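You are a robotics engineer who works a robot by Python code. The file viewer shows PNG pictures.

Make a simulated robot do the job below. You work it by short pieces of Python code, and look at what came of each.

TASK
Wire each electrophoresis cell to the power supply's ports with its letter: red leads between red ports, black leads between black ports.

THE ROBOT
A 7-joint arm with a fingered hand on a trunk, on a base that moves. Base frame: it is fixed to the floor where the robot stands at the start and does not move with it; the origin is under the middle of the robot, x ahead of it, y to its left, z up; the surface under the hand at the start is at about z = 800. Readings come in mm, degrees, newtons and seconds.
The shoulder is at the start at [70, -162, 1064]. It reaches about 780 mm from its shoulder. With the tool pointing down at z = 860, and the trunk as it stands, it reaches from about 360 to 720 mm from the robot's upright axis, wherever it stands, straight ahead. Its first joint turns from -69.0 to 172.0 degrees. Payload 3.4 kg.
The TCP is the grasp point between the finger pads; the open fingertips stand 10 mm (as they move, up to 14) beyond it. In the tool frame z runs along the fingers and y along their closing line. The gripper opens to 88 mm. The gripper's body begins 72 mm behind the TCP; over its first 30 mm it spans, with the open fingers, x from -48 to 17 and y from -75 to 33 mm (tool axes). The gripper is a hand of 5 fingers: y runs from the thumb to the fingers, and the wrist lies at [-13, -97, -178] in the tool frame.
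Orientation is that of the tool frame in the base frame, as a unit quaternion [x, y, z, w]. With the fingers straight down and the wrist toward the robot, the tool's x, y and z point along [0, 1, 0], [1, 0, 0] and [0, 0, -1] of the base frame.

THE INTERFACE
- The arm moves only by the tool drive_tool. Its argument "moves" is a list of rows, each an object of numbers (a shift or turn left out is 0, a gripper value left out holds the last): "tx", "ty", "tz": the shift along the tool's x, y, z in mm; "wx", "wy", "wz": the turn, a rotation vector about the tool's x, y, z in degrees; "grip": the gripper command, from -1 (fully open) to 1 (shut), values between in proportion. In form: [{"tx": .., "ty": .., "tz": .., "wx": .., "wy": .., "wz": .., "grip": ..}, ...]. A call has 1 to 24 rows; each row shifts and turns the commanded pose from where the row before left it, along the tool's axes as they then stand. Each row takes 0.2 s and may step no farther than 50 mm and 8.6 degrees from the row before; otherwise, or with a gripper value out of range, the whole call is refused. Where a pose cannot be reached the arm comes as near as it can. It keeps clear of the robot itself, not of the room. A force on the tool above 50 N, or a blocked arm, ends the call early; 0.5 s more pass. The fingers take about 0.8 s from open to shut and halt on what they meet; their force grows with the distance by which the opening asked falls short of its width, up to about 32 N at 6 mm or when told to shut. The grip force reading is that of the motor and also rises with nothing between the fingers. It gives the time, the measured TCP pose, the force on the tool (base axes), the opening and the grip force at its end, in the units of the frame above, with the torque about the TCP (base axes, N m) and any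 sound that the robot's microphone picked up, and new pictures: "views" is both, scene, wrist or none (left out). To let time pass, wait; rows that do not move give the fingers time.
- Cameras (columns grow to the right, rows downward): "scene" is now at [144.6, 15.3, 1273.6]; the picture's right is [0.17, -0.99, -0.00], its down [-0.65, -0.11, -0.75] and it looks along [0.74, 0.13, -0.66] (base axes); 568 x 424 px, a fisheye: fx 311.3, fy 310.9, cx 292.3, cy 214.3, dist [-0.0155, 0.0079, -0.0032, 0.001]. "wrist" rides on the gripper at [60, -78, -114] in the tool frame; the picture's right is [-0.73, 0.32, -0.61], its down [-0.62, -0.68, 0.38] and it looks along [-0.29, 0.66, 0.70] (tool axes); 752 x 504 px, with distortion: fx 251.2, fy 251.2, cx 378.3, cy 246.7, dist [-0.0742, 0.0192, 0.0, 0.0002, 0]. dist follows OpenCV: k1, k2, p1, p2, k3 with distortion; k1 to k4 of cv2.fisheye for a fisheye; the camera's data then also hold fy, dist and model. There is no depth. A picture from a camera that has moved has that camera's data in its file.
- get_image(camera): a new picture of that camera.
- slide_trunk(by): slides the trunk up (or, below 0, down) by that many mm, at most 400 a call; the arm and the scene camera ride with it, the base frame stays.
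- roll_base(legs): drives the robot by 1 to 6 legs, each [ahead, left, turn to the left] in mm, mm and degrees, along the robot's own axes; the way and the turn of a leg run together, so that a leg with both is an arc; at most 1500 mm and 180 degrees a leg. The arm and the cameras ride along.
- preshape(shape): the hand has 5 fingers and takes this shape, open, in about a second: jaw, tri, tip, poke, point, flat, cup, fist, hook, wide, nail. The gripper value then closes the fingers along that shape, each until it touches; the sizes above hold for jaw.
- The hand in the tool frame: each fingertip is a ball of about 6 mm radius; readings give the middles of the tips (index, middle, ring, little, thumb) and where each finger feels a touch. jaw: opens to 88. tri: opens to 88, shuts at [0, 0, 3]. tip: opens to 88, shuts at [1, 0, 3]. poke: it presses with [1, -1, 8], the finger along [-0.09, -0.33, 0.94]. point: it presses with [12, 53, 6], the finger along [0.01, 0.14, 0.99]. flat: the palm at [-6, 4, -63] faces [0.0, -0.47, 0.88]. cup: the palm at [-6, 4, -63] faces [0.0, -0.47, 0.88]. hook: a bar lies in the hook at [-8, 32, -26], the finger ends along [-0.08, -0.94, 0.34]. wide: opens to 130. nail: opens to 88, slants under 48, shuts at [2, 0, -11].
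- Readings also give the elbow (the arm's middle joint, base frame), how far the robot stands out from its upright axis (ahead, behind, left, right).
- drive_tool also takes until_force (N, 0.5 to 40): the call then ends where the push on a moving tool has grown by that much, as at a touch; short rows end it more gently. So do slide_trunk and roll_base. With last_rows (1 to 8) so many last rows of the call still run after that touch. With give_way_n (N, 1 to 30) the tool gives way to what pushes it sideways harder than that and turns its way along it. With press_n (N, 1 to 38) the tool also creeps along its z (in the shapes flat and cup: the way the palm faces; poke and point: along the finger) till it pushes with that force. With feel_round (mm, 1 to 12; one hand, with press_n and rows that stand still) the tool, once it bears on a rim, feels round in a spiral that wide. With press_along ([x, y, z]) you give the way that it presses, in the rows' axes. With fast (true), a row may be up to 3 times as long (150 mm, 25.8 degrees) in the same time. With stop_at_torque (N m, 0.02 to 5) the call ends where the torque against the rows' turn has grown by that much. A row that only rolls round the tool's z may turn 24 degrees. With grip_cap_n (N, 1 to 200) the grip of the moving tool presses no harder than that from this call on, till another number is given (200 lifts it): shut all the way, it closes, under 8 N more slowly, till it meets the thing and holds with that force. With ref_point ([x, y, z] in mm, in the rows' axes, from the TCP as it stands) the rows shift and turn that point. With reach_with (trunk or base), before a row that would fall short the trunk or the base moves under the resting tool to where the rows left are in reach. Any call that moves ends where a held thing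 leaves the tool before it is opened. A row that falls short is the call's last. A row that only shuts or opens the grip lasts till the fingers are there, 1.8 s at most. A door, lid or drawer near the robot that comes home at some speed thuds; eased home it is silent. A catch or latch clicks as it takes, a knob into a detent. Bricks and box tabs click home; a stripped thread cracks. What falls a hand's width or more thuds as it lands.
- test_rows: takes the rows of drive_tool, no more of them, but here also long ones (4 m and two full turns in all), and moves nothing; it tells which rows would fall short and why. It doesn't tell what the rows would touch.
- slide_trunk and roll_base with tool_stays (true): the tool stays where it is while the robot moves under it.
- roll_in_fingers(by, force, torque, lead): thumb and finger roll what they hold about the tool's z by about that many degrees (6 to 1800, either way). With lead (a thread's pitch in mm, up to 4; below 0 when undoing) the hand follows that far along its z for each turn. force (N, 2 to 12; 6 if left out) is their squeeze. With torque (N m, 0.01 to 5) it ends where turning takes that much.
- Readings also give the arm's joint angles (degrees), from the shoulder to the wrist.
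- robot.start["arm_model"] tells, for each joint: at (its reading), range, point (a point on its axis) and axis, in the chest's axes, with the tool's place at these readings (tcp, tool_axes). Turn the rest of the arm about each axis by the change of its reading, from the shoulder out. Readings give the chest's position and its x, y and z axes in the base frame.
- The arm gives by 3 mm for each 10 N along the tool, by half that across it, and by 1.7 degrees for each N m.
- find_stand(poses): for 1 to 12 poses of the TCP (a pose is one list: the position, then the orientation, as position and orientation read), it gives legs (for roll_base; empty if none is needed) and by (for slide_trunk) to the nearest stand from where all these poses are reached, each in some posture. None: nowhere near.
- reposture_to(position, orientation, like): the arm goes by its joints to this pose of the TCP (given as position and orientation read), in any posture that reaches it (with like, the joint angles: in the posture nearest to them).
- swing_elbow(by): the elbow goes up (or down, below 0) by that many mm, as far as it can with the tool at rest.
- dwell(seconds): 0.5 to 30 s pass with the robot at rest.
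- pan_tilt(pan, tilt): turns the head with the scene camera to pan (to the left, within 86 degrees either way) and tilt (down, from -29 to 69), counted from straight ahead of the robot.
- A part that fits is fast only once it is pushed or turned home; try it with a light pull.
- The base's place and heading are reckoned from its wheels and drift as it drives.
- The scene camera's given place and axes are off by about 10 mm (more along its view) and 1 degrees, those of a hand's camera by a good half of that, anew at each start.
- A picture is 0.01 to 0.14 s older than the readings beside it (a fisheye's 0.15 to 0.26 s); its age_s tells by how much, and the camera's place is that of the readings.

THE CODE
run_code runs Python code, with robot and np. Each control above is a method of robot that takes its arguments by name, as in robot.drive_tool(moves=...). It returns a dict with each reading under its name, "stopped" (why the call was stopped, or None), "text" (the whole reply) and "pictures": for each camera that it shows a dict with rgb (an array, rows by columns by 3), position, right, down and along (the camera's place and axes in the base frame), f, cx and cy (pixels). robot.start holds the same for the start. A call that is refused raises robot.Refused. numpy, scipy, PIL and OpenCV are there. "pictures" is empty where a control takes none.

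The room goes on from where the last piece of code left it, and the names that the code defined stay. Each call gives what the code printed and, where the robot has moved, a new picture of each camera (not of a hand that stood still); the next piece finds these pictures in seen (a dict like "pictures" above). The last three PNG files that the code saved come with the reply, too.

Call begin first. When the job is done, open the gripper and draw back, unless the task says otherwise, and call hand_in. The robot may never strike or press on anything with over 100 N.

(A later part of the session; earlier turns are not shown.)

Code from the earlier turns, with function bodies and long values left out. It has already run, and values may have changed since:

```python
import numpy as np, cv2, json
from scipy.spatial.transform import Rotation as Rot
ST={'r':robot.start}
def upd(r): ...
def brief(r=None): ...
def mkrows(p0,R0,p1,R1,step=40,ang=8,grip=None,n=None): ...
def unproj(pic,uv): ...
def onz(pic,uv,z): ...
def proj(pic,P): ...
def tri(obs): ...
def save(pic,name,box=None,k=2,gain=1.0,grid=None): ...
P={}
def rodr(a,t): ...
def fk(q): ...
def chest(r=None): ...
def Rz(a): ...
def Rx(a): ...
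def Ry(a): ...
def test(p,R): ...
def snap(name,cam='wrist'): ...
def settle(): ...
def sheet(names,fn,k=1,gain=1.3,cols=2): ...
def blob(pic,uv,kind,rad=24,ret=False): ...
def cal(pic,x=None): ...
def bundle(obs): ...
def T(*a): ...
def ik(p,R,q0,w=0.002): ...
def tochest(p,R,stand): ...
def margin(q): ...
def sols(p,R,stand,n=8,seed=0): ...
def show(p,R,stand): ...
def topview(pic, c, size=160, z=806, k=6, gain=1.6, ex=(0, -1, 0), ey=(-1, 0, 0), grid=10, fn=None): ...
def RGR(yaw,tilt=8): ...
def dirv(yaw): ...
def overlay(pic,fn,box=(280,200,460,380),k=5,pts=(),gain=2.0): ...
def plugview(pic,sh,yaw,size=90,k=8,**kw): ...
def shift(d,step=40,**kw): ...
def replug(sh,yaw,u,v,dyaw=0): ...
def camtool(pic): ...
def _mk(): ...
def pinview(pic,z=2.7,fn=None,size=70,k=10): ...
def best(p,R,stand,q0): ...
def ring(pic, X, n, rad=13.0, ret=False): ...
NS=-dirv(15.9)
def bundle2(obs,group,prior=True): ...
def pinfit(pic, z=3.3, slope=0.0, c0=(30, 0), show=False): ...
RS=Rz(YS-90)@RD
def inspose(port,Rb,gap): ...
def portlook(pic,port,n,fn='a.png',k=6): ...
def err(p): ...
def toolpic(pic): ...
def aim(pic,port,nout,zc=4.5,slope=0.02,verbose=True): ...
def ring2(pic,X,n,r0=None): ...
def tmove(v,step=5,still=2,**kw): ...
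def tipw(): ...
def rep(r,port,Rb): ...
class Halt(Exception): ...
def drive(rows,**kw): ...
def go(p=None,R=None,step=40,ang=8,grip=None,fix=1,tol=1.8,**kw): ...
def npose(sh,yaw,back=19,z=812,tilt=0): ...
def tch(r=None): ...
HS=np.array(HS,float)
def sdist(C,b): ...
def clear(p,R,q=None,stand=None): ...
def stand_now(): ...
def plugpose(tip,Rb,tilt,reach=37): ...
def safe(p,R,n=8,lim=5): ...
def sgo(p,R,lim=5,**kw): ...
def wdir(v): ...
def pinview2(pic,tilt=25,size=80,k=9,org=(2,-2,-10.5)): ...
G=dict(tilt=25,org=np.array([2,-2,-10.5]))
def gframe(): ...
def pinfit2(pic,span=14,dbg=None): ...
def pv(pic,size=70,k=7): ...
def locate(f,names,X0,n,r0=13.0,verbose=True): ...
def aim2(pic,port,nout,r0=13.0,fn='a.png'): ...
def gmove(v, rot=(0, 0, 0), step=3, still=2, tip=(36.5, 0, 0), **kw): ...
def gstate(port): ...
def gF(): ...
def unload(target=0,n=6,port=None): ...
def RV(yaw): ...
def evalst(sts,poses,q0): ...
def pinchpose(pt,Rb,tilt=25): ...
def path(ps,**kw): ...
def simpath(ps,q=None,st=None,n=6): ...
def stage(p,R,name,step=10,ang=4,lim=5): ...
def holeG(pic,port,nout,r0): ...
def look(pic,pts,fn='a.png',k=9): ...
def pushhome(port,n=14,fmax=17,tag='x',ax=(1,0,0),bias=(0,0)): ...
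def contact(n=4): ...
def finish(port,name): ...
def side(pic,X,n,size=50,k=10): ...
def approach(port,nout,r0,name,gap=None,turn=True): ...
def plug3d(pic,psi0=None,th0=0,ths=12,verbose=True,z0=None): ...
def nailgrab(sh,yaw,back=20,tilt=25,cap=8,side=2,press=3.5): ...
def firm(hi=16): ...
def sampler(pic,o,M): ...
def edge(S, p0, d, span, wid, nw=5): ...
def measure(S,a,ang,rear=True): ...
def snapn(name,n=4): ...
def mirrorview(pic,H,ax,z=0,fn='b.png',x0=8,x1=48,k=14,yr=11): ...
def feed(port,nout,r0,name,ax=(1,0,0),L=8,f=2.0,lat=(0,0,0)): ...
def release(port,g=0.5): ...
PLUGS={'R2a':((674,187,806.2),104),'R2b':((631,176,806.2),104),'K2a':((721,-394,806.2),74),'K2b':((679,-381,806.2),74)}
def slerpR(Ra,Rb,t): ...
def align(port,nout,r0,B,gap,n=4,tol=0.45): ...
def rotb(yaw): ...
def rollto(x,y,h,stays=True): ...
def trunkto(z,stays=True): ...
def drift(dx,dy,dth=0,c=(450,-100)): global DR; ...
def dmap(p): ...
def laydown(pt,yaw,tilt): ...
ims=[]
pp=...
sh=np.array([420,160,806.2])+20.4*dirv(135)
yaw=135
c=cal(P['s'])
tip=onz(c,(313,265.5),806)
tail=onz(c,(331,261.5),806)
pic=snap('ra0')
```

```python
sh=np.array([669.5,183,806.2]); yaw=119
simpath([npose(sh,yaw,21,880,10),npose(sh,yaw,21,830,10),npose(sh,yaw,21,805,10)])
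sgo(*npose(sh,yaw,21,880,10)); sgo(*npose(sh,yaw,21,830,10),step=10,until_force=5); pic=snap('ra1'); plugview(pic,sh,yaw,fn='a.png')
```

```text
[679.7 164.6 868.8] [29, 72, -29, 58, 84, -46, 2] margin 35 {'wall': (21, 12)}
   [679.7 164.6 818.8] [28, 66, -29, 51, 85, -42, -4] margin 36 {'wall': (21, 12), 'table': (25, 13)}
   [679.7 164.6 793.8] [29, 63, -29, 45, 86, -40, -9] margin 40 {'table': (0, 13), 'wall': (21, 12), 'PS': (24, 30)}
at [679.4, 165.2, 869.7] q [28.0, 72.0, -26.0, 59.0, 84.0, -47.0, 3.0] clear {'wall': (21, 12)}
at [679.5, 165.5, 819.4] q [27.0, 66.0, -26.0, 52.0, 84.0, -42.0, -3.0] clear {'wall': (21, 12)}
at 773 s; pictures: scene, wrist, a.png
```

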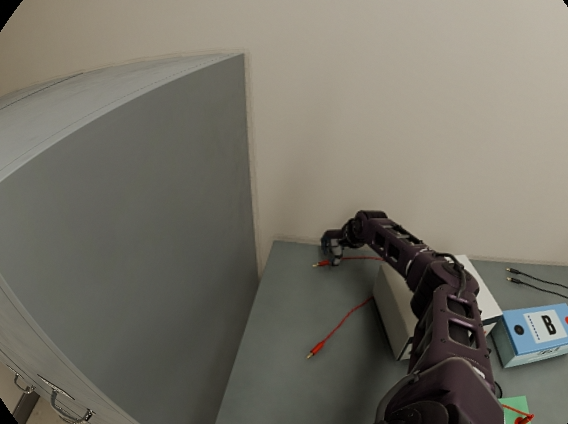

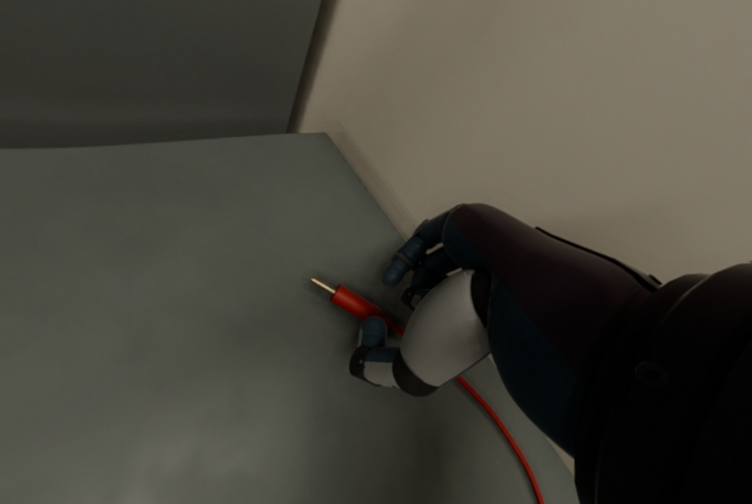

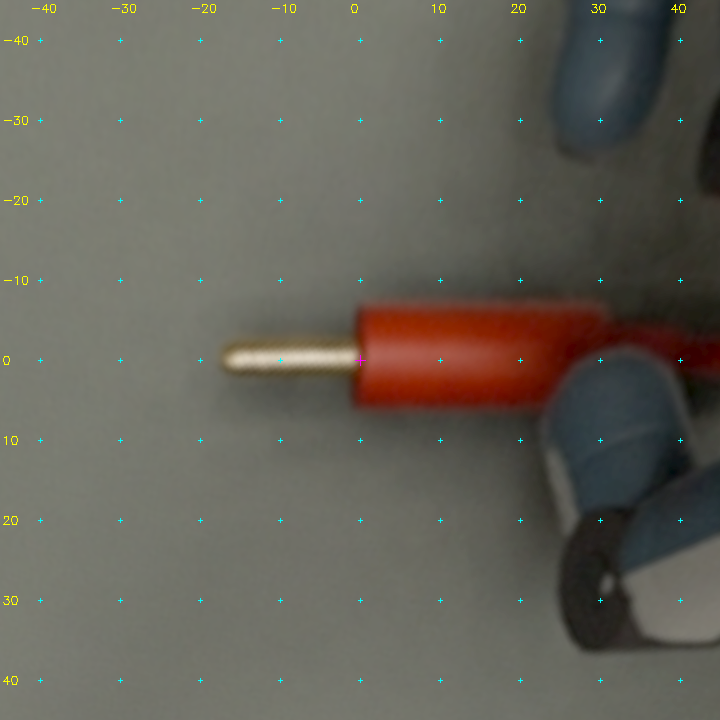

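```python
sh,yaw=replug(sh,yaw,-0.4,-0.4,0.5)
nailgrab(sh,yaw,back=21,tilt=10); firm(); contact(2)
ims=[]
pp=[pinchpose((670,175,850),rotb(120),10),pinchpose((570,230,850),rotb(135),10),pinchpose((470,255,845),rotb(150),10),pinchpose((420,262,830),rotb(155),10)]
simpath(pp)
for i,q in enumerate(pp): stage(*q,'m%d'%i)
laydown((420,262),155,10)
sh=np.array([420,262,806.2])+20.4*dirv(155); yaw=155
pic=snap('ra3'); plugview(pic,sh,yaw,fn='b.png'); save(np.hstack(ims),'a.png',k=0.7); save(snap('s','scene'),'s.png',k=2,gain=1.4)
```

```text
z 803.0 w 22.9 gf 0.2 F [-0.25, -0.01, 0.07] idx [2.0, 16.9, -10.7] None th [1.5, -18.6, -12.0] None others 
  [stop] stopped in row 9: the force on the tool changed by as much as was asked; the commanded pose now lies on the row's line, as far along as the tool got
  z 795.1 w 22.1 gf 0.1 F [0.8, -0.6, 1.0] idx [1.9, 17.7, -9.4] [-1.0, 13.5, -5.0] th [1.9, -18.9, -11.0] [-2.4, -12.7, -4.5] others 
  z 794.6 w 22.3 gf 0.0 F [-0.24, -0.51, 2.33] idx [1.4, 16.3, -11.6] [-1.0, 14.0, -5.2] th [2.0, -17.6, -12.4] None others 
  z 794.6 w 8.5 gf 4.8 F [0.52, 0.33, 3.15] idx [2.9, 8.4, -11.1] [1.3, 6.1, -8.7] th [1.8, -11.8, -12.1] [2.9, -8.1, -11.2] others 
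  z 803.8 w 7.1 gf 3.6 F [-0.22, 0.19, -0.2] idx [3.0, 8.1, -10.4] [2.4, 3.5, -10.1] th [1.8, -13.0, -11.7] [2.7, -7.9, -11.9] others 
  z 803.7 w 7.0 gf 4.2 F [0.1, 0.01, -0.39] idx [3.0, 8.1, -10.4] [3.3, 4.0, -10.0] th [1.8, -13.0, -11.7] [2.8, -7.5, -12.7] others 
  z 803.8 w 5.0 gf 7.3 F [0.07, 0.15, -0.15] idx [3.1, 6.7, -10.5] [2.9, 4.3, -10.2] th [2.4, -12.0, -11.3] [1.9, -8.0, -11.3] others 
  contacts G [1.2 6.  0.4] [-0.6 -5.6 -0.6] tips [ 1.1  8.7 -0.2] [  0.3 -10.   -0.9] F [ 0.3 -0.1 -0.2] gf 7.5 mid None
   [671.8 175.9 839.3] [26, 69, -26, 58, 82, -44, 2] margin 37 {'table': (16, 13), 'wall': (20, 12)}
   [571.5 231.3 839.3] [13, 76, -28, 86, 79, -37, 14] margin 39 {}
   [471.1 256.7 834.3] [6, 81, -30, 105, 73, -32, 19] margin 39 {}
   [421.  263.8 819.3] [3, 80, -30, 113, 62, -31, 26] margin 31 {'table': (26, 13)}
at [672.3, 176.6, 838.3] q [26.0, 68.0, -26.0, 58.0, 81.0, -44.0, 2.0] clear {'wall': (19, 12)}
  z 838.3 w 5.0 gf 7.7 F [-0.41, 0.32, -0.27] idx [3.1, 6.7, -10.5] [2.5, 4.1, -9.6] th [2.4, -12.0, -11.3] [2.5, -7.6, -10.8] others 
  pin base [21.  -1.5] tip [38.1 -2.3] ang -2.5 wid 4.6
at [570.1, 230.1, 839.0] q [12.0, 76.0, -26.0, 86.0, 78.0, -38.0, 14.0] clear {}
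  z 839.0 w 5.7 gf 7.2 F [-0.79, -0.1, -0.04] idx [3.1, 6.7, -10.5] [4.0, 3.8, -9.8] th [2.4, -11.7, -11.7] [2.9, -8.6, -10.8] others 
  pin base [21.6  0. ] tip [38.6  0.1] ang 0.3 wid 4.6
at [471.2, 256.4, 833.8] q [5.0, 81.0, -28.0, 105.0, 73.0, -33.0, 18.0] clear {}
  z 833.8 w 5.0 gf 6.9 F [-0.15, -0.05, -0.48] idx [3.1, 6.7, -10.5] [2.9, 4.4, -10.0] th [2.3, -12.3, -11.3] [1.6, -8.5, -11.2] others 
  pin base [21.5 -0.7] tip [38.3 -0.9] ang -0.7 wid 4.4
at [421.4, 263.8, 820.7] q [2.0, 80.0, -29.0, 112.0, 63.0, -32.0, 25.0] clear {}
  z 820.7 w 5.0 gf 7.1 F [-0.15, -0.06, -0.46] idx [3.1, 6.7, -10.5] [3.3, 3.6, -9.1] th [2.3, -12.3, -11.3] [2.0, -8.1, -10.5] others 
  pin base [21.4 -0.9] tip [38.2 -1.1] ang -0.9 wid 4.3
at [421.0, 264.2, 802.8] q [2.0, 77.0, -30.0, 110.0, 62.0, -31.0, 24.0] clear {}
  [stop] stopped in row 9: the force on the tool changed by as much as was asked; the commanded pose now lies on the row's line, as far along as the tool got
  z 796.0 w 6.6 gf 7.4 F [1.1, -0.2, 2.1] idx [2.7, 6.5, -11.3] [2.3, 4.2, -10.8] th [1.0, -12.4, -12.0] [1.2, -8.2, -9.7] others 
  z 794.9 w 20.6 gf 0.2 F [-0.02, 0.04, 0.63] idx [2.3, 14.8, -10.7] None th [1.6, -16.7, -12.4] [-1.8, -15.6, -5.3] others 
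  z 818.2 w 21.9 gf 0.1 F [-0.02, -0.02, 0.32] idx [2.0, 16.9, -10.1] None th [2.3, -18.3, -11.5] None others
at 803 s; pictures: scene, wrist, b.png, a.png, s.png
```

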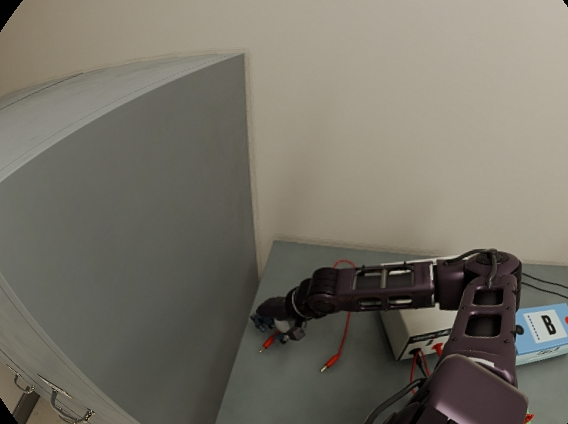

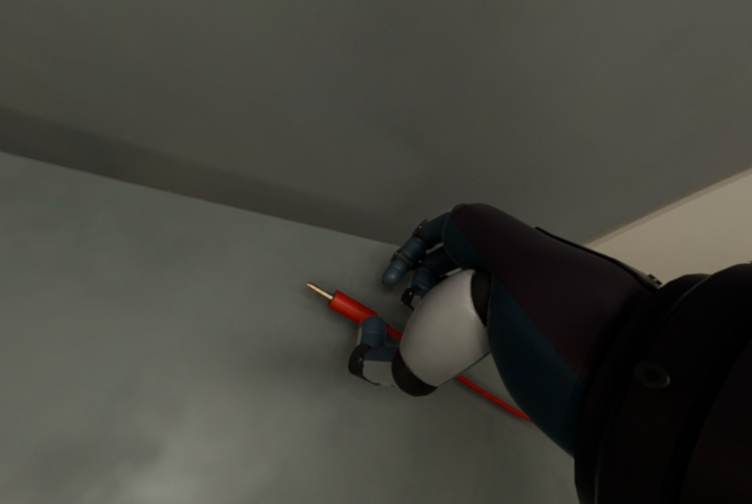

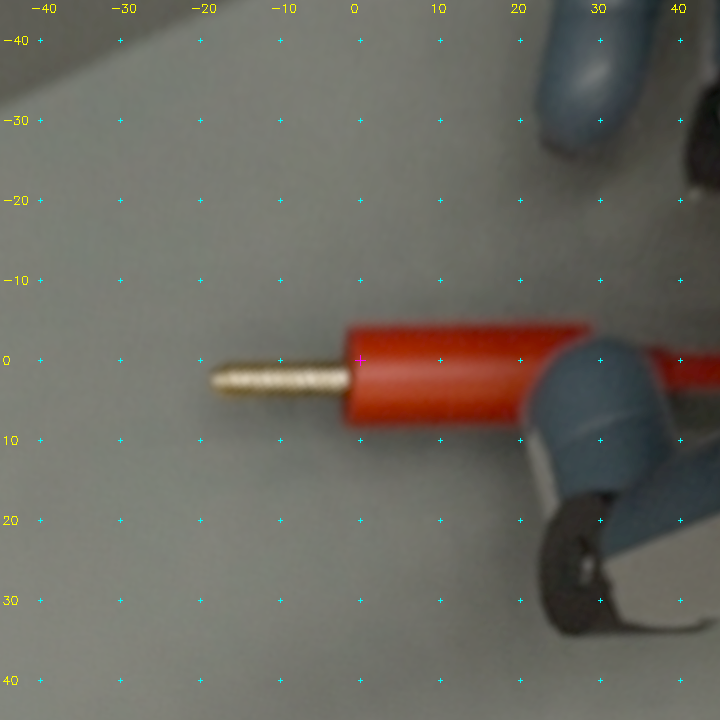

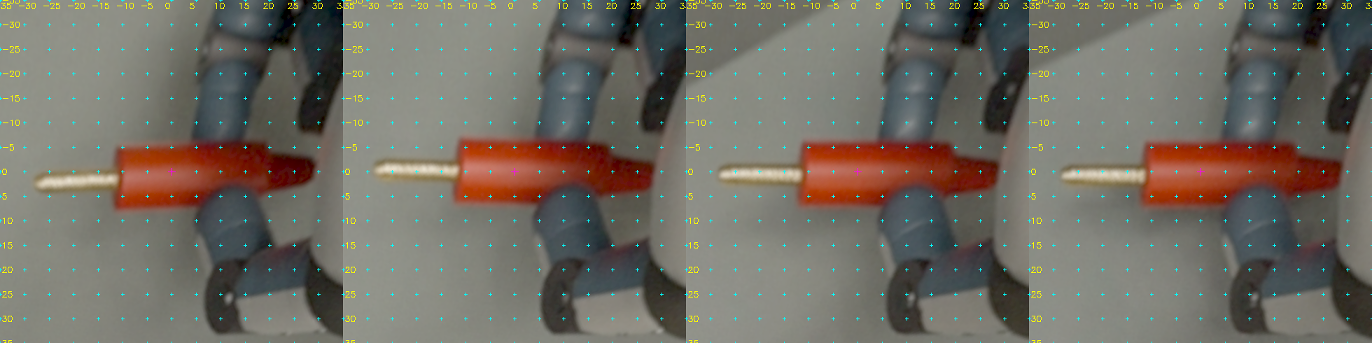

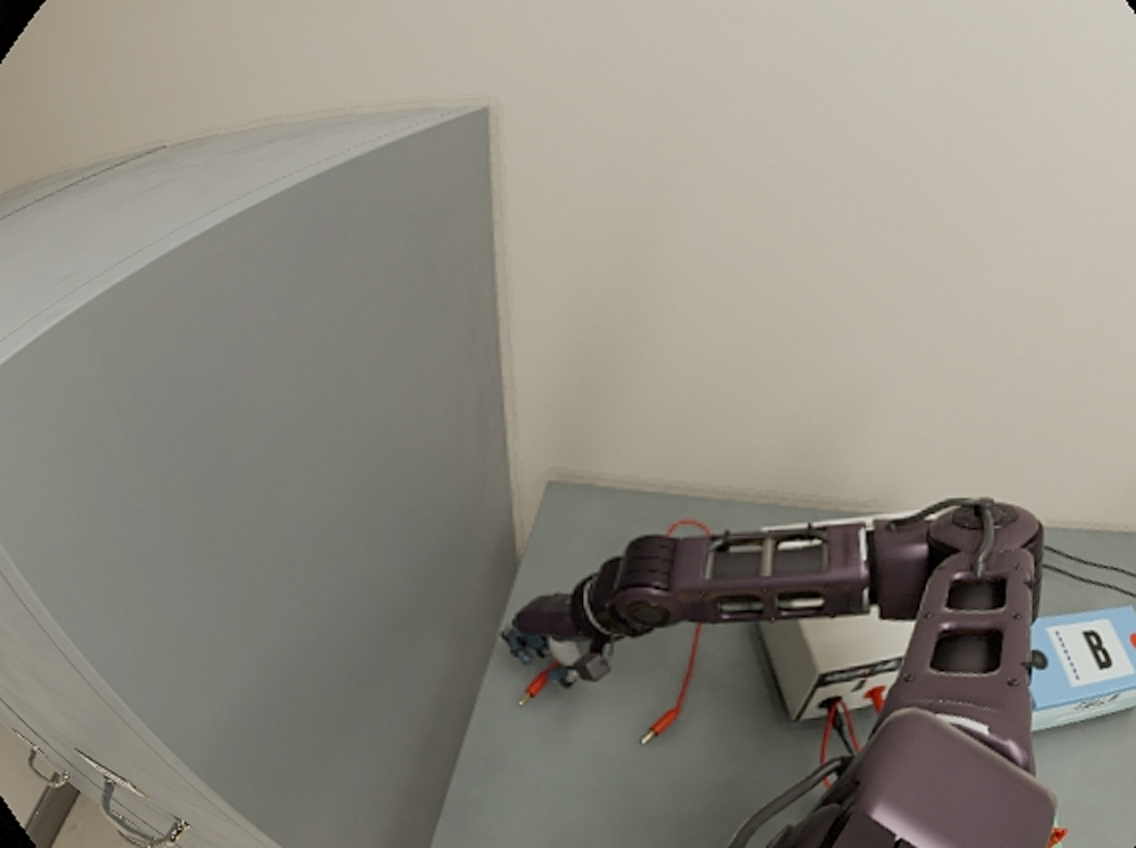

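```python
PLUGS['R2a']=replug(sh,yaw,-1.5,2.2,0.5); G['tilt']=25
c=cal(P['s']); tip=onz(c,(321,372),806); tail=onz(c,(339,356),806); print(tip,tail)
yb=np.degrees(np.arctan2(*(tip-tail)[[1,0]])); sb=tip-17*dirv(yb); PLUGS['R2b']=(sb,yb); print(sb,yb)
sgo(*pinchpose((400,180,980),rotb(140),20))
SBr=dmap((455,-195.5,841.5))
for roll in (0,-8,-15,-22):
    print(roll,clear(*pinchpose(SBr+19*NS,RS@Rx(roll))),clear(*pinchpose(SBr+62*NS,RS@Rx(roll))))
poses=[pinchpose(SBr+19*NS,RS@Rx(-12)),pinchpose(SBr+62*NS,RS@Rx(-12)),pinchpose(SBr+62*NS+[0,0,130],RS@Rx(-12))]
evalst([(-100,100,0,1395),(-100,0,0,1395),(-100,-60,0,1395),(-150,0,0,1350),(-100,0,-15,1350)],poses,np.array([10,20,-20,80,0,-40,60.]))
```

```text
[360.1 146.3 806. ] [402.7 113.6 806. ]
[373.5 136.  806. ] 142.4607754626281
at [399.0, 183.0, 969.1] q [8.0, 129.0, -51.0, 131.0, 61.0, 5.0, 67.0] clear {}
0 {'PS': (15, 13), 'B': (4, 1)} {'B': (-3, 1)}
-8 {'PS': (15, 13), 'B': (7, 1)} {'A': (26, 19), 'B': (1, 1)}
-15 {'PS': (12, 22), 'B': (11, 1), 'table': (29, 13)} {'A': (18, 19), 'B': (4, 1), 'table': (29, 13)}
-22 {'PS': (1, 22), 'A': (30, 21), 'B': (15, 1), 'table': (25, 13)} {'A': (10, 20), 'B': (9, 1), 'table': (25, 13)}
(-100, 100, 0, 1395)
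     (31, [23, 8, -7, 36, -59, -39, 128], {'PS': (15, 13), 'B': (9, 1)})
     (31, [11, 8, -1, 53, -55, -40, 118], {'A': (22, 19), 'B': (3, 1)})
     (22, [4, 6, 7, 92, -35, -59, 83], {})
(-100, 0, 0, 1395)
     (17, [22, -6, 4, 37, -77, -44, 130], {'PS': (15, 13), 'B': (9, 1)})
     (23, [11, 0, -8, 55, -61, -50, 124], {'A': (22, 19), 'B': (3, 1)})
     (17, [4, -5, -1, 93, -49, -64, 89], {})
(-100, -60, 0, 1395)
     (9, [27, -14, 11, 28, -93, -46, 138], {'PS': (15, 13), 'B': (9, 1)})
     (13, [12, -10, -1, 51, -75, -50, 127], {'A': (22, 19), 'B': (3, 1)})
     (13, [4, -10, -7, 90, -56, -68, 95], {})
(-150, 0, 0, 1350)
     (18, [30, -5, -1, 36, -67, -48, 122], {'PS': (15, 13), 'B': (9, 1)})
     (21, [17, -2, -5, 56, -57, -52, 114], {'A': (22, 19), 'B': (3, 1)})
     (14, [14, -8, 2, 90, -49, -67, 82], {})
(-100, 0, -15, 1350)
     (17, [29, -6, -36, 39, -48, -56, 127], {'PS': (15, 13), 'B': (9, 1)})
     (20, [17, -3, -29, 58, -52, -58, 117], {'A': (22, 19), 'B': (3, 1)})
     (12, [11, -10, -16, 91, -49, -69, 84], {})
at 806 s; pictures: scene, wrist
```

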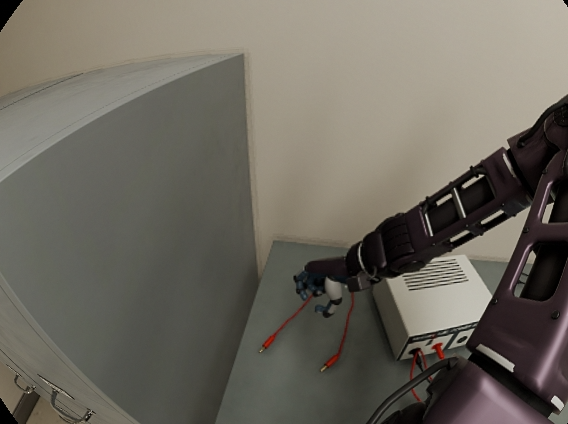

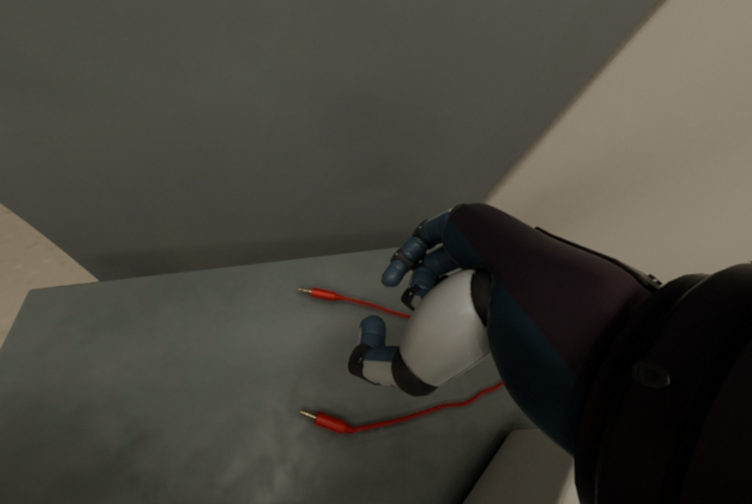

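```python
print(HS.round(0).astype(int).tolist())
rollto(-90,108,28); trunkto(1215); sgo(*pinchpose((370,150,980),rotb(140),25)); rollto(-100,100,2)
r=upd(robot.pan_tilt(pan=-10,tilt=55)); r=settle()
sh,yaw=PLUGS['R2b']; pic=snap('rb4'); plugview(pic,sh,yaw,size=120,k=6,fn='a.png'); save(snap('s','scene'),'s.png',k=2,gain=1.4)
```

```text
[[2, 22, -18, 7], [6, 38, -35, 8], [8, 30, -75, 12], [-9, 28, -35, 8], [-8, 8, -28, 7], [-24, 24, -38, 8], [-22, 5, -34, 7], [-37, 18, -45, 8], [-33, 3, -42, 7], [-31, -7, -51, 7], [-8, 32, -76, 10], [-24, 30, -77, 10], [-38, 24, -80, 10], [1, -32, -15, 8], [4, -38, -50, 15], [-36, -5, -80, 12], [-36, -30, -100, 12], [-36, -5, -110, 12], [5, -50, -85, 14], [-13, -50, -115, 34], [-13, -70, -142, 36], [-13, -97, -178, 42], [58, -77, -113, 19], [40, -88, -135, 14]]
base [-89.4, 108.1, 28.5] tcp [397.2, 189.0, 969.6] q [-40.0, 144.0, 6.0, 117.0, 66.0, 8.0, 77.0] elbow [294.4, -67.1, 1338.9]
chest [-88.7, 107.0, 1215.4] tcp [397.5, 188.0, 968.0] q [-54.0, 133.0, 20.0, 115.0, 59.0, -3.0, 73.0] elbow [321.4, -102.7, 1319.1]
at [369.4, 152.9, 968.9] q [-48.0, 127.0, 11.0, 120.0, 58.0, 3.0, 71.0] clear {}
base [-95.7, 102.1, 16.8] tcp [369.3, 156.7, 969.7] q [-58.0, 147.0, 21.0, 112.0, 60.0, 9.0, 76.0] elbow [293.5, -115.3, 1333.2]
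at 820 s; pictures: scene, wrist, a.png, s.png
```

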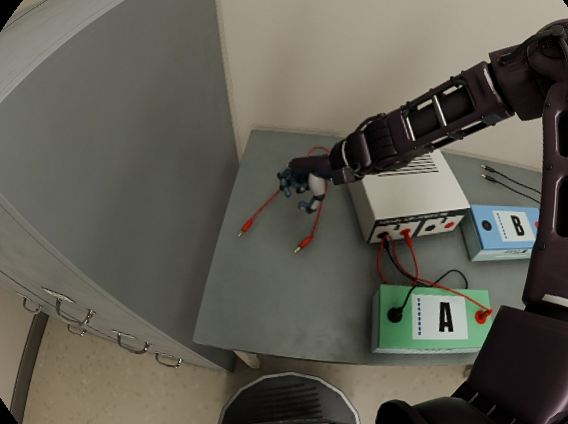

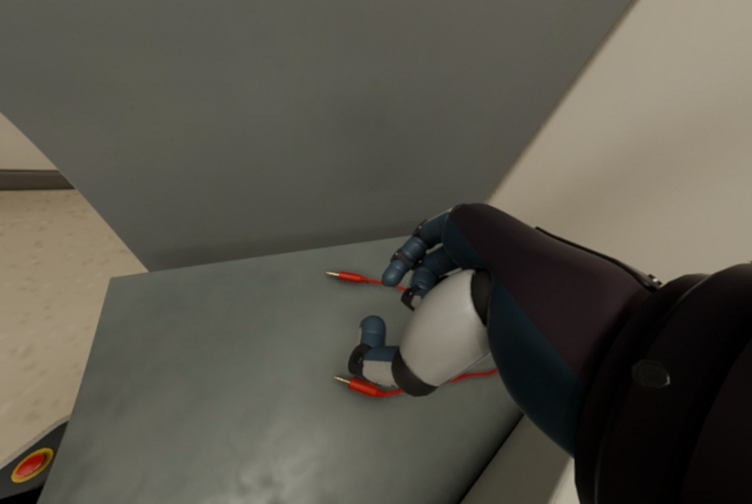

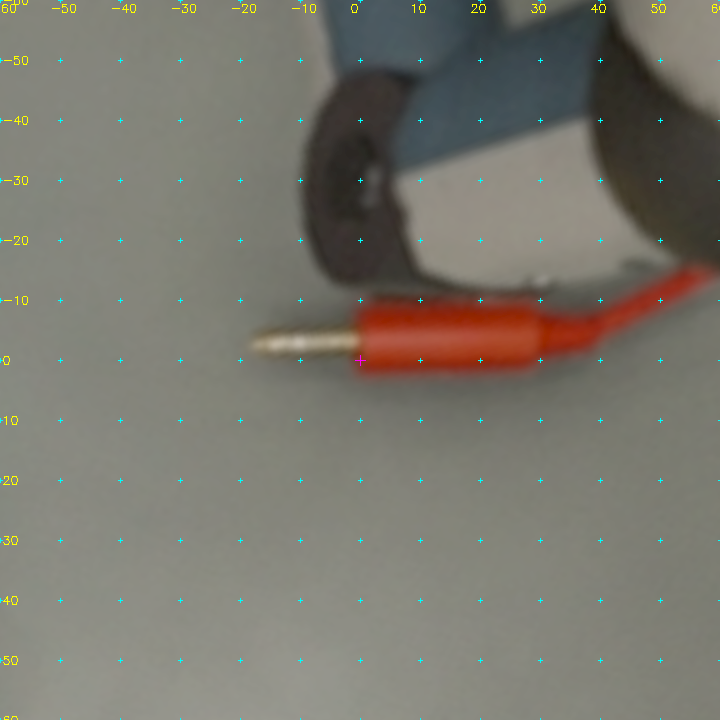

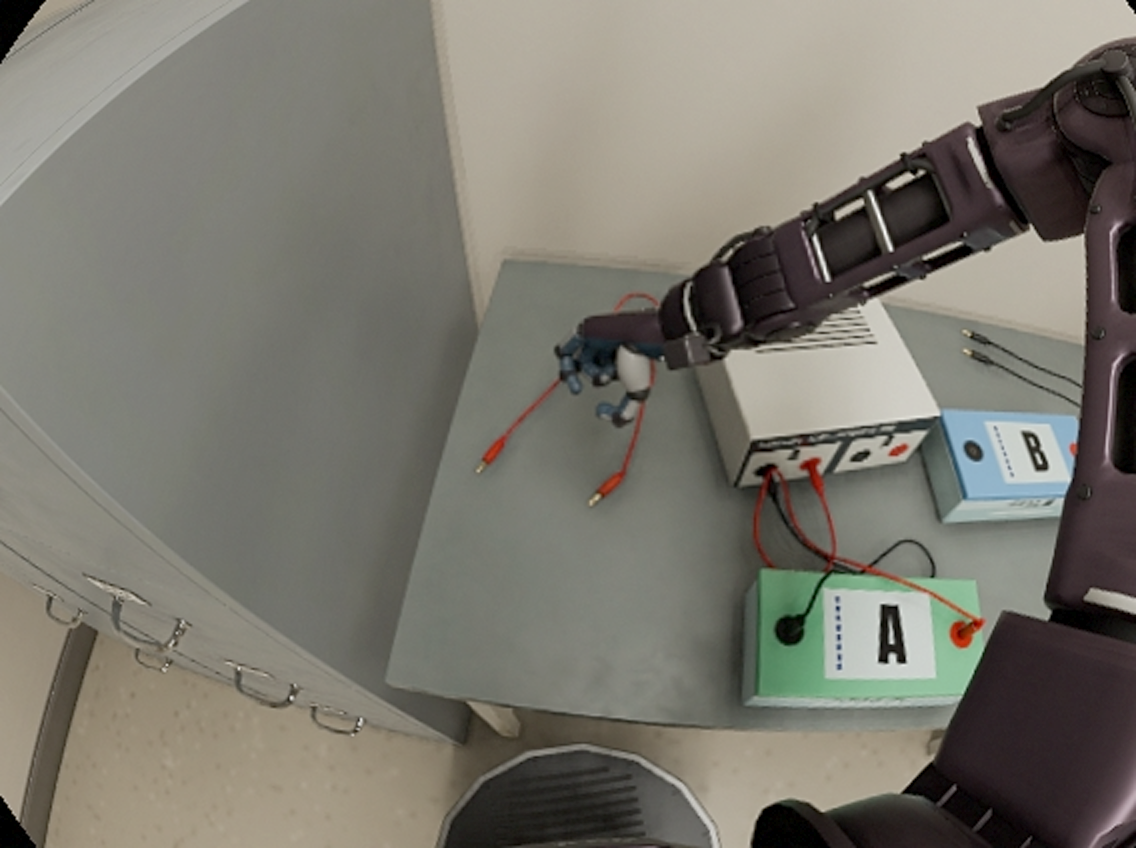

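```python
print(stand_now())
for i in range(2):
    r=upd(robot.swing_elbow(by=-50)); print(r['stopped'],r['elbow'],r['joint angles'],r['position'])
```

```text
(-93.9, 101.4, 16.8, 1213.5)
None [291.2, -144.9, 1305.1] [-62.0, 139.8, 29.8, 111.6, -12.2, 5.0, 144.1] [369.4, 156.4, 969.7]
None [292.2, -150.0, 1302.1] [-63.0, 138.8, 31.3, 111.5, -27.1, 5.4, 158.0] [369.3, 156.3, 969.7]
at 822 s; pictures: scene, wrist
```

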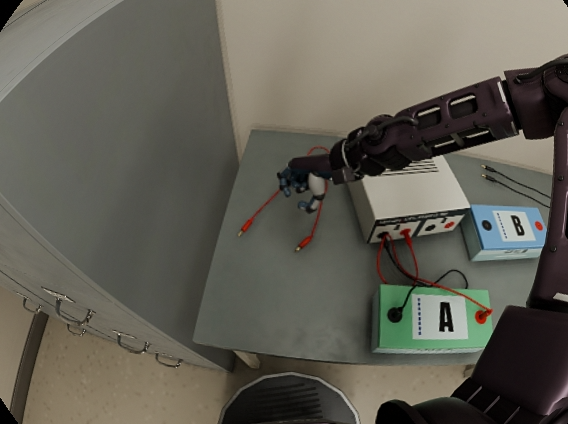

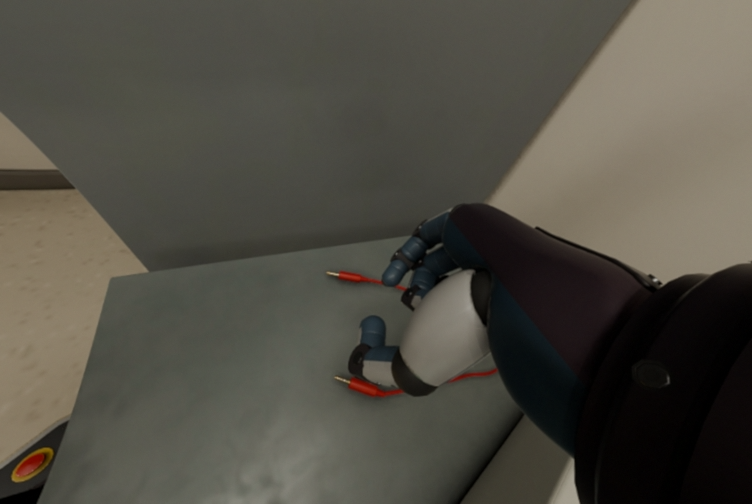

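```python
def jointpath(qa,qb,st=None,n=12):
    st=st or stand_now()
    for t in np.linspace(0,1,n+1):
        q=qa+(qb-qa)*t; a,B,w=fk(q); p=Rz(st[2])@a+[st[0],st[1],st[3]]; R=Rz(st[2])@B
        print('  ',p.round(0),(Rz(st[2])@w[3]+[st[0],st[1],st[3]]).round(0),clear(p,R,q,st))
qa=np.array(ST['r']['joint angles'])
for tgt in [pinchpose((370,100,1050),rotb(140),25),pinchpose((420,60,1050),rotb(120),15)]:
    qb,m=best(*tgt,stand_now(),np.array([80,40,-100,110,60,-35,60.])); print(qb.round(0),m); jointpath(qa,qb)
```

```text
[  96.   67. -102.  115.  104.  -42.   17.] 28.534184619246105
   [369. 155. 970.] [ 292. -150. 1303.] {}
   [ 429.   91. 1011.] [ 258. -189. 1335.] {}
   [ 469.   22. 1050.] [ 219. -227. 1350.] {}
   [ 489.  -45. 1078.] [ 180. -261. 1348.] {}
   [ 494. -100. 1087.] [ 148. -289. 1332.] {}
   [ 489. -134. 1079.] [ 125. -309. 1305.] {}
   [ 481. -142. 1058.] [ 114. -322. 1272.] {}
   [ 473. -123. 1034.] [ 117. -325. 1238.] {}
   [ 463.  -81. 1016.] [ 132. -321. 1211.] {}
   [ 448.  -27. 1008.] [ 156. -309. 1193.] {}
   [ 427.   27. 1012.] [ 186. -292. 1189.] {}
   [ 400.   73. 1024.] [ 215. -272. 1200.] {}
   [ 369.  103. 1040.] [ 239. -250. 1225.] {}
[ 102.   69. -106.  117.   78.  -46.   46.] 26.68457321740749
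   [369. 155. 970.] [ 292. -150. 1303.] {}
   [ 430.   90. 1013.] [ 257. -189. 1337.] {}
   [ 471.   21. 1055.] [ 217. -226. 1353.] {}
   [ 492.  -46. 1085.] [ 178. -260. 1352.] {}
   [ 497. -103. 1099.] [ 144. -289. 1336.] {}
   [ 495. -140. 1094.] [ 120. -309. 1309.] {}
   [ 490. -152. 1076.] [ 109. -322. 1276.] {}
   [ 485. -139. 1053.] [ 112. -326. 1244.] {}
   [ 481. -104. 1034.] [ 127. -323. 1216.] {}
   [ 474.  -56. 1023.] [ 151. -312. 1200.] {}
   [ 461.   -6. 1022.] [ 179. -297. 1197.] {}
   [ 442.   36. 1028.] [ 207. -279. 1209.] {}
   [ 421.   62. 1039.] [ 229. -259. 1235.] {}
at 822 s; pictures: none, as the robot has not moved
```

```python
tgt=pinchpose((460,-30,1070),rotb(130),20)
qb,m=best(*tgt,stand_now(),np.array([80,60,-100,110,80,-35,30.])); print(qb.round(0),m); jointpath(qa,qb,n=8)
r=upd(robot.reposture_to(position=tgt[0].tolist(),orientation=Rot.from_matrix(tgt[1]).as_quat().tolist(),like=qb.tolist())); brief(); print(r['joint angles'],r['elbow'])
```

```text
[ 100.   75. -101.   95.  115.  -53.   -5.] 28.33853383988542
   [369. 155. 970.] [ 292. -150. 1303.] {}
   [ 475.   49. 1043.] [ 239. -205. 1349.] {}
   [ 527.  -77. 1107.] [ 180. -255. 1358.] {}
   [ 530. -190. 1125.] [ 131. -295. 1335.] {}
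   [ 511. -250. 1094.] [ 105. -320. 1291.] {}
   [ 496. -241. 1043.] [ 107. -328. 1245.] {}
   [ 488. -178. 1012.] [ 133. -321. 1212.] {}
   [ 479.  -96. 1019.] [ 171. -302. 1205.] {}
   [ 460.  -27. 1059.] [ 207. -278. 1229.] {}
t 826.7 pos [460.1, -27.3, 1058.6] q [0.416, 0.892, 0.072, -0.158] F [0.0, -0.3, -0.6] T [-0.02, -0.03, 0.0] w 21.9 gf 0.1 stop None
[80.2, 74.8, -79.8, 95.2, 109.2, -55.1, -3.0] [204.0, -278.5, 1219.0]
at 827 s; pictures: scene, wrist
```

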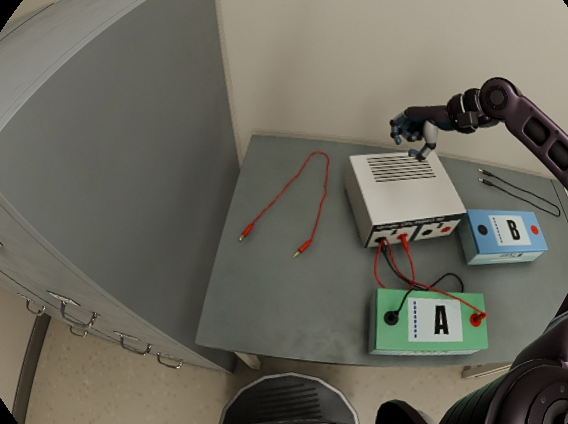

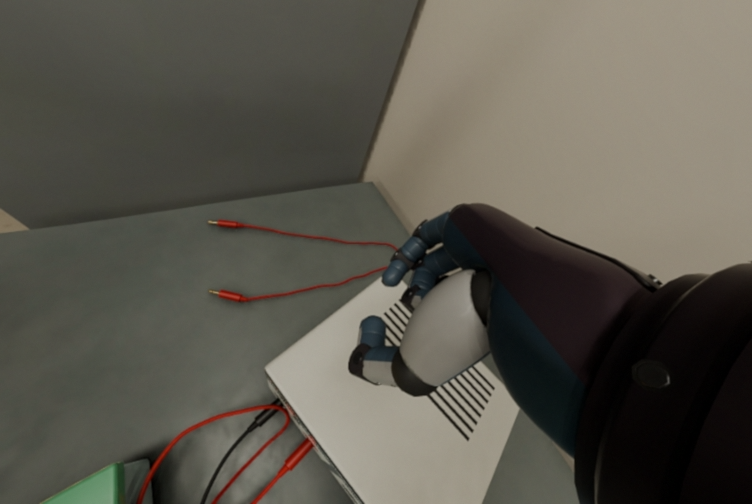

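```python
sh,yaw=replug(sh,yaw,0,-3.3,1.5)
sgo(*npose(sh,yaw,21,980,25)); rollto(-100,100,3)
simpath([npose(sh,yaw,21,880,25),npose(sh,yaw,21,806,25)])
sgo(*npose(sh,yaw,21,880,25)); pic=snap('rb5'); a1=plugview(pic,sh,yaw)
sgo(*npose(sh,yaw,21,835,25),step=12,until_force=5); pic=snap('rb6'); save(np.hstack([a1,plugview(pic,sh,yaw)]),'a.png',k=1)
```

```text
at [391.0, 129.4, 969.1] q [72.0, 58.0, -86.0, 104.0, 99.0, -42.0, 7.0] clear {}
base [-100.3, 99.4, 3.3] tcp [390.7, 128.9, 969.0] q [74.0, 37.0, -86.0, 92.0, 101.0, -47.0, 2.0] elbow [244.4, -203.1, 1154.4]
   [390.2 127.9 869.2] [63, 33, -87, 81, 101, -40, -10] margin 35 {}
   [390.2 127.9 795.2] [54, 27, -84, 67, 105, -38, -25] margin 42 {'PS': (-6, 31), 'table': (1, 13)}
at [391.0, 128.1, 868.7] q [62.0, 32.0, -85.0, 81.0, 100.0, -41.0, -10.0] clear {}
at [390.2, 128.2, 823.8] q [57.0, 30.0, -84.0, 74.0, 100.0, -39.0, -17.0] clear {'PS': (19, 20)}
at 836 s; pictures: scene, wrist, a.png
```

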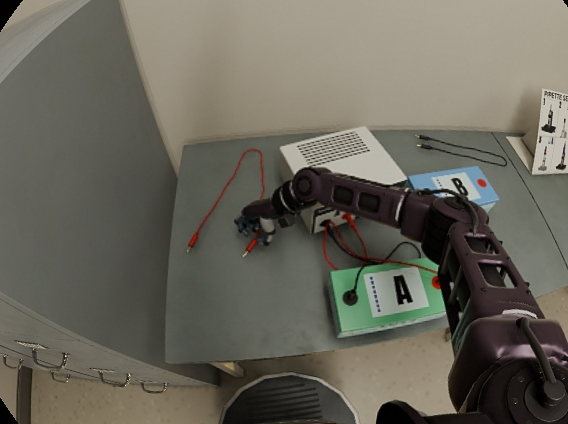

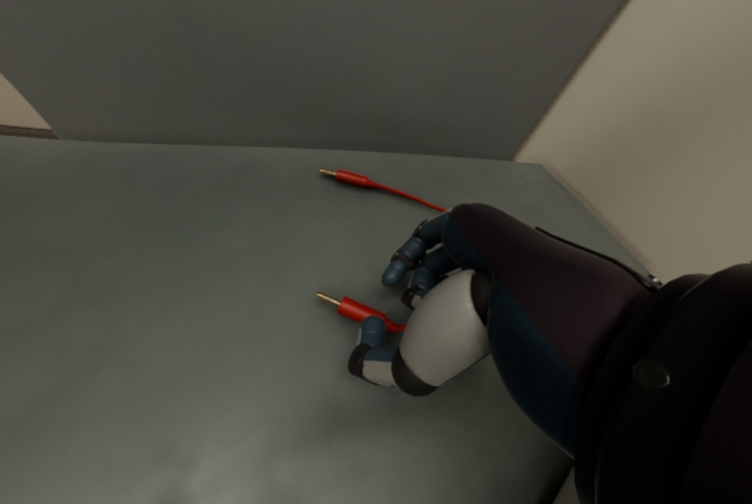

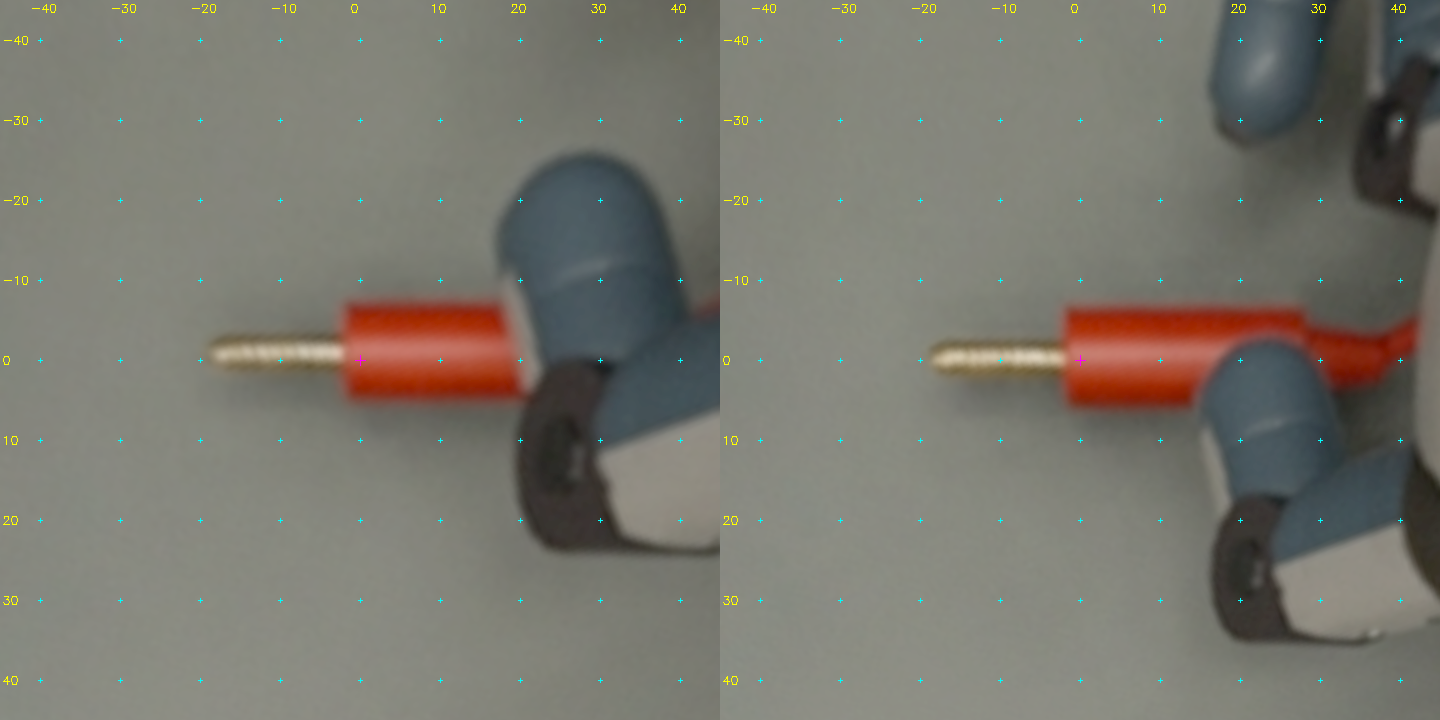

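```python
sh,yaw=replug(sh,yaw,-1.8,-0.4,0.5)
simpath([npose(sh,yaw,21,830,10),npose(sh,yaw,21,805,10)])
G['tilt']=10; sgo(*npose(sh,yaw,21,830,10),step=10)
nailgrab(sh,yaw,back=21,tilt=10); firm(); ims=[]
stage(*pinchpose((320,160,825),rotb(150),10),'m0')
laydown((320,160),150,10)
G['tilt']=25; yaw=150; sh=np.array([320,160,806.2])+20.4*dirv(150)
simpath([npose(sh,yaw,21,830,25),npose(sh,yaw,21,805,25)])
sgo(*npose(sh,yaw,21,830,25),step=10); pic=snap('rb7'); plugview(pic,sh,yaw,fn='a.png')
```

```text
[391.5 127.7 818.8] [60, 31, -91, 84, 72, -34, 5] margin 44 {'PS': (24, 20), 'table': (25, 13)}
   [391.5 127.7 793.8] [58, 29, -92, 80, 74, -31, 2] margin 48 {'table': (0, 13), 'PS': (24, 31)}
at [392.6, 128.5, 819.9] q [63.0, 31.0, -95.0, 84.0, 74.0, -32.0, 6.0] clear {'PS': (22, 20)}
  z 803.9 w 21.9 gf 0.1 F [-0.39, 0.18, 0.39] idx [2.0, 16.9, -10.1] None th [2.3, -18.3, -11.5] None others 
  [stop] stopped in row 8: the force on the tool changed by as much as was asked; the commanded pose now lies on the row's line, as far along as the tool got
  z 794.6 w 21.9 gf 0.1 F [-0.3, -0.4, 2.2] idx [2.2, 16.7, -10.8] None th [2.3, -18.3, -11.5] [-1.6, -13.5, -5.5] others 
  z 794.7 w 21.9 gf 0.0 F [-0.63, -0.12, 2.82] idx [2.2, 16.7, -10.8] None th [1.8, -16.9, -11.7] [-2.3, -12.5, -4.4] others 
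  z 794.0 w 8.4 gf 5.1 F [0.18, -0.39, 2.89] idx [3.0, 7.4, -10.8] [1.7, 6.0, -9.5] th [1.4, -11.7, -12.3] [1.3, -7.8, -9.4] others 
  z 803.6 w 7.3 gf 3.5 F [-0.47, -0.06, -0.01] idx [2.4, 8.5, -9.3] [2.8, 3.9, -9.9] th [2.5, -11.8, -12.1] [1.6, -7.8, -11.6] others 
  z 803.5 w 7.3 gf 3.5 F [0.06, -0.02, -0.36] idx [2.4, 8.5, -9.3] [2.9, 3.9, -9.8] th [2.5, -11.8, -12.1] [2.8, -8.1, -12.0] others 
  z 803.5 w 5.7 gf 7.5 F [0.02, 0.24, -0.25] idx [2.4, 8.5, -9.3] [2.8, 2.9, -9.6] th [2.5, -11.8, -12.1] [2.1, -6.8, -11.5] others 
at [321.5, 162.4, 814.8] q [58.0, 31.0, -94.0, 98.0, 57.0, -37.0, 21.0] clear {}
  z 814.8 w 5.7 gf 7.3 F [0.12, -0.26, 0.12] idx [2.4, 8.5, -9.3] [3.0, 4.5, -10.8] th [2.5, -11.8, -12.1] [1.9, -7.0, -10.7] others 
  pin base [20.3 -1.6] tip [37.3 -3. ] ang -4.6 wid 4.3
at [321.6, 162.8, 802.9] q [57.0, 30.0, -94.0, 96.0, 57.0, -35.0, 19.0] clear {}
  [stop] stopped in row 10: the force on the tool changed by as much as was asked; the commanded pose now lies on the row's line, as far along as the tool got
  z 795.1 w 6.9 gf 8.8 F [0.3, -0.8, 0.7] idx [4.0, 6.2, -10.9] [3.7, 4.5, -10.6] th [0.9, -13.0, -11.5] [2.4, -7.3, -11.1] others 
  z 794.1 w 21.5 gf 0.0 F [-0.03, 0.18, 1.19] idx [1.6, 12.8, -11.9] None th [0.3, -17.0, -11.2] None others 
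  z 818.4 w 22.1 gf 0.0 F [0.07, -0.06, -0.07] idx [1.5, 17.1, -9.9] None th [0.8, -17.1, -10.9] None others 
   [318.1 161.1 819.2] [57, 31, -90, 89, 90, -35, -4] margin 46 {'table': (25, 13)}
   [318.1 161.1 794.2] [54, 30, -90, 84, 92, -34, -9] margin 46 {'table': (0, 13)}
at [318.2, 159.8, 820.2] q [58.0, 31.0, -93.0, 89.0, 91.0, -34.0, -4.0] clear {}
at 860 s; pictures: scene, wrist, a.png
```

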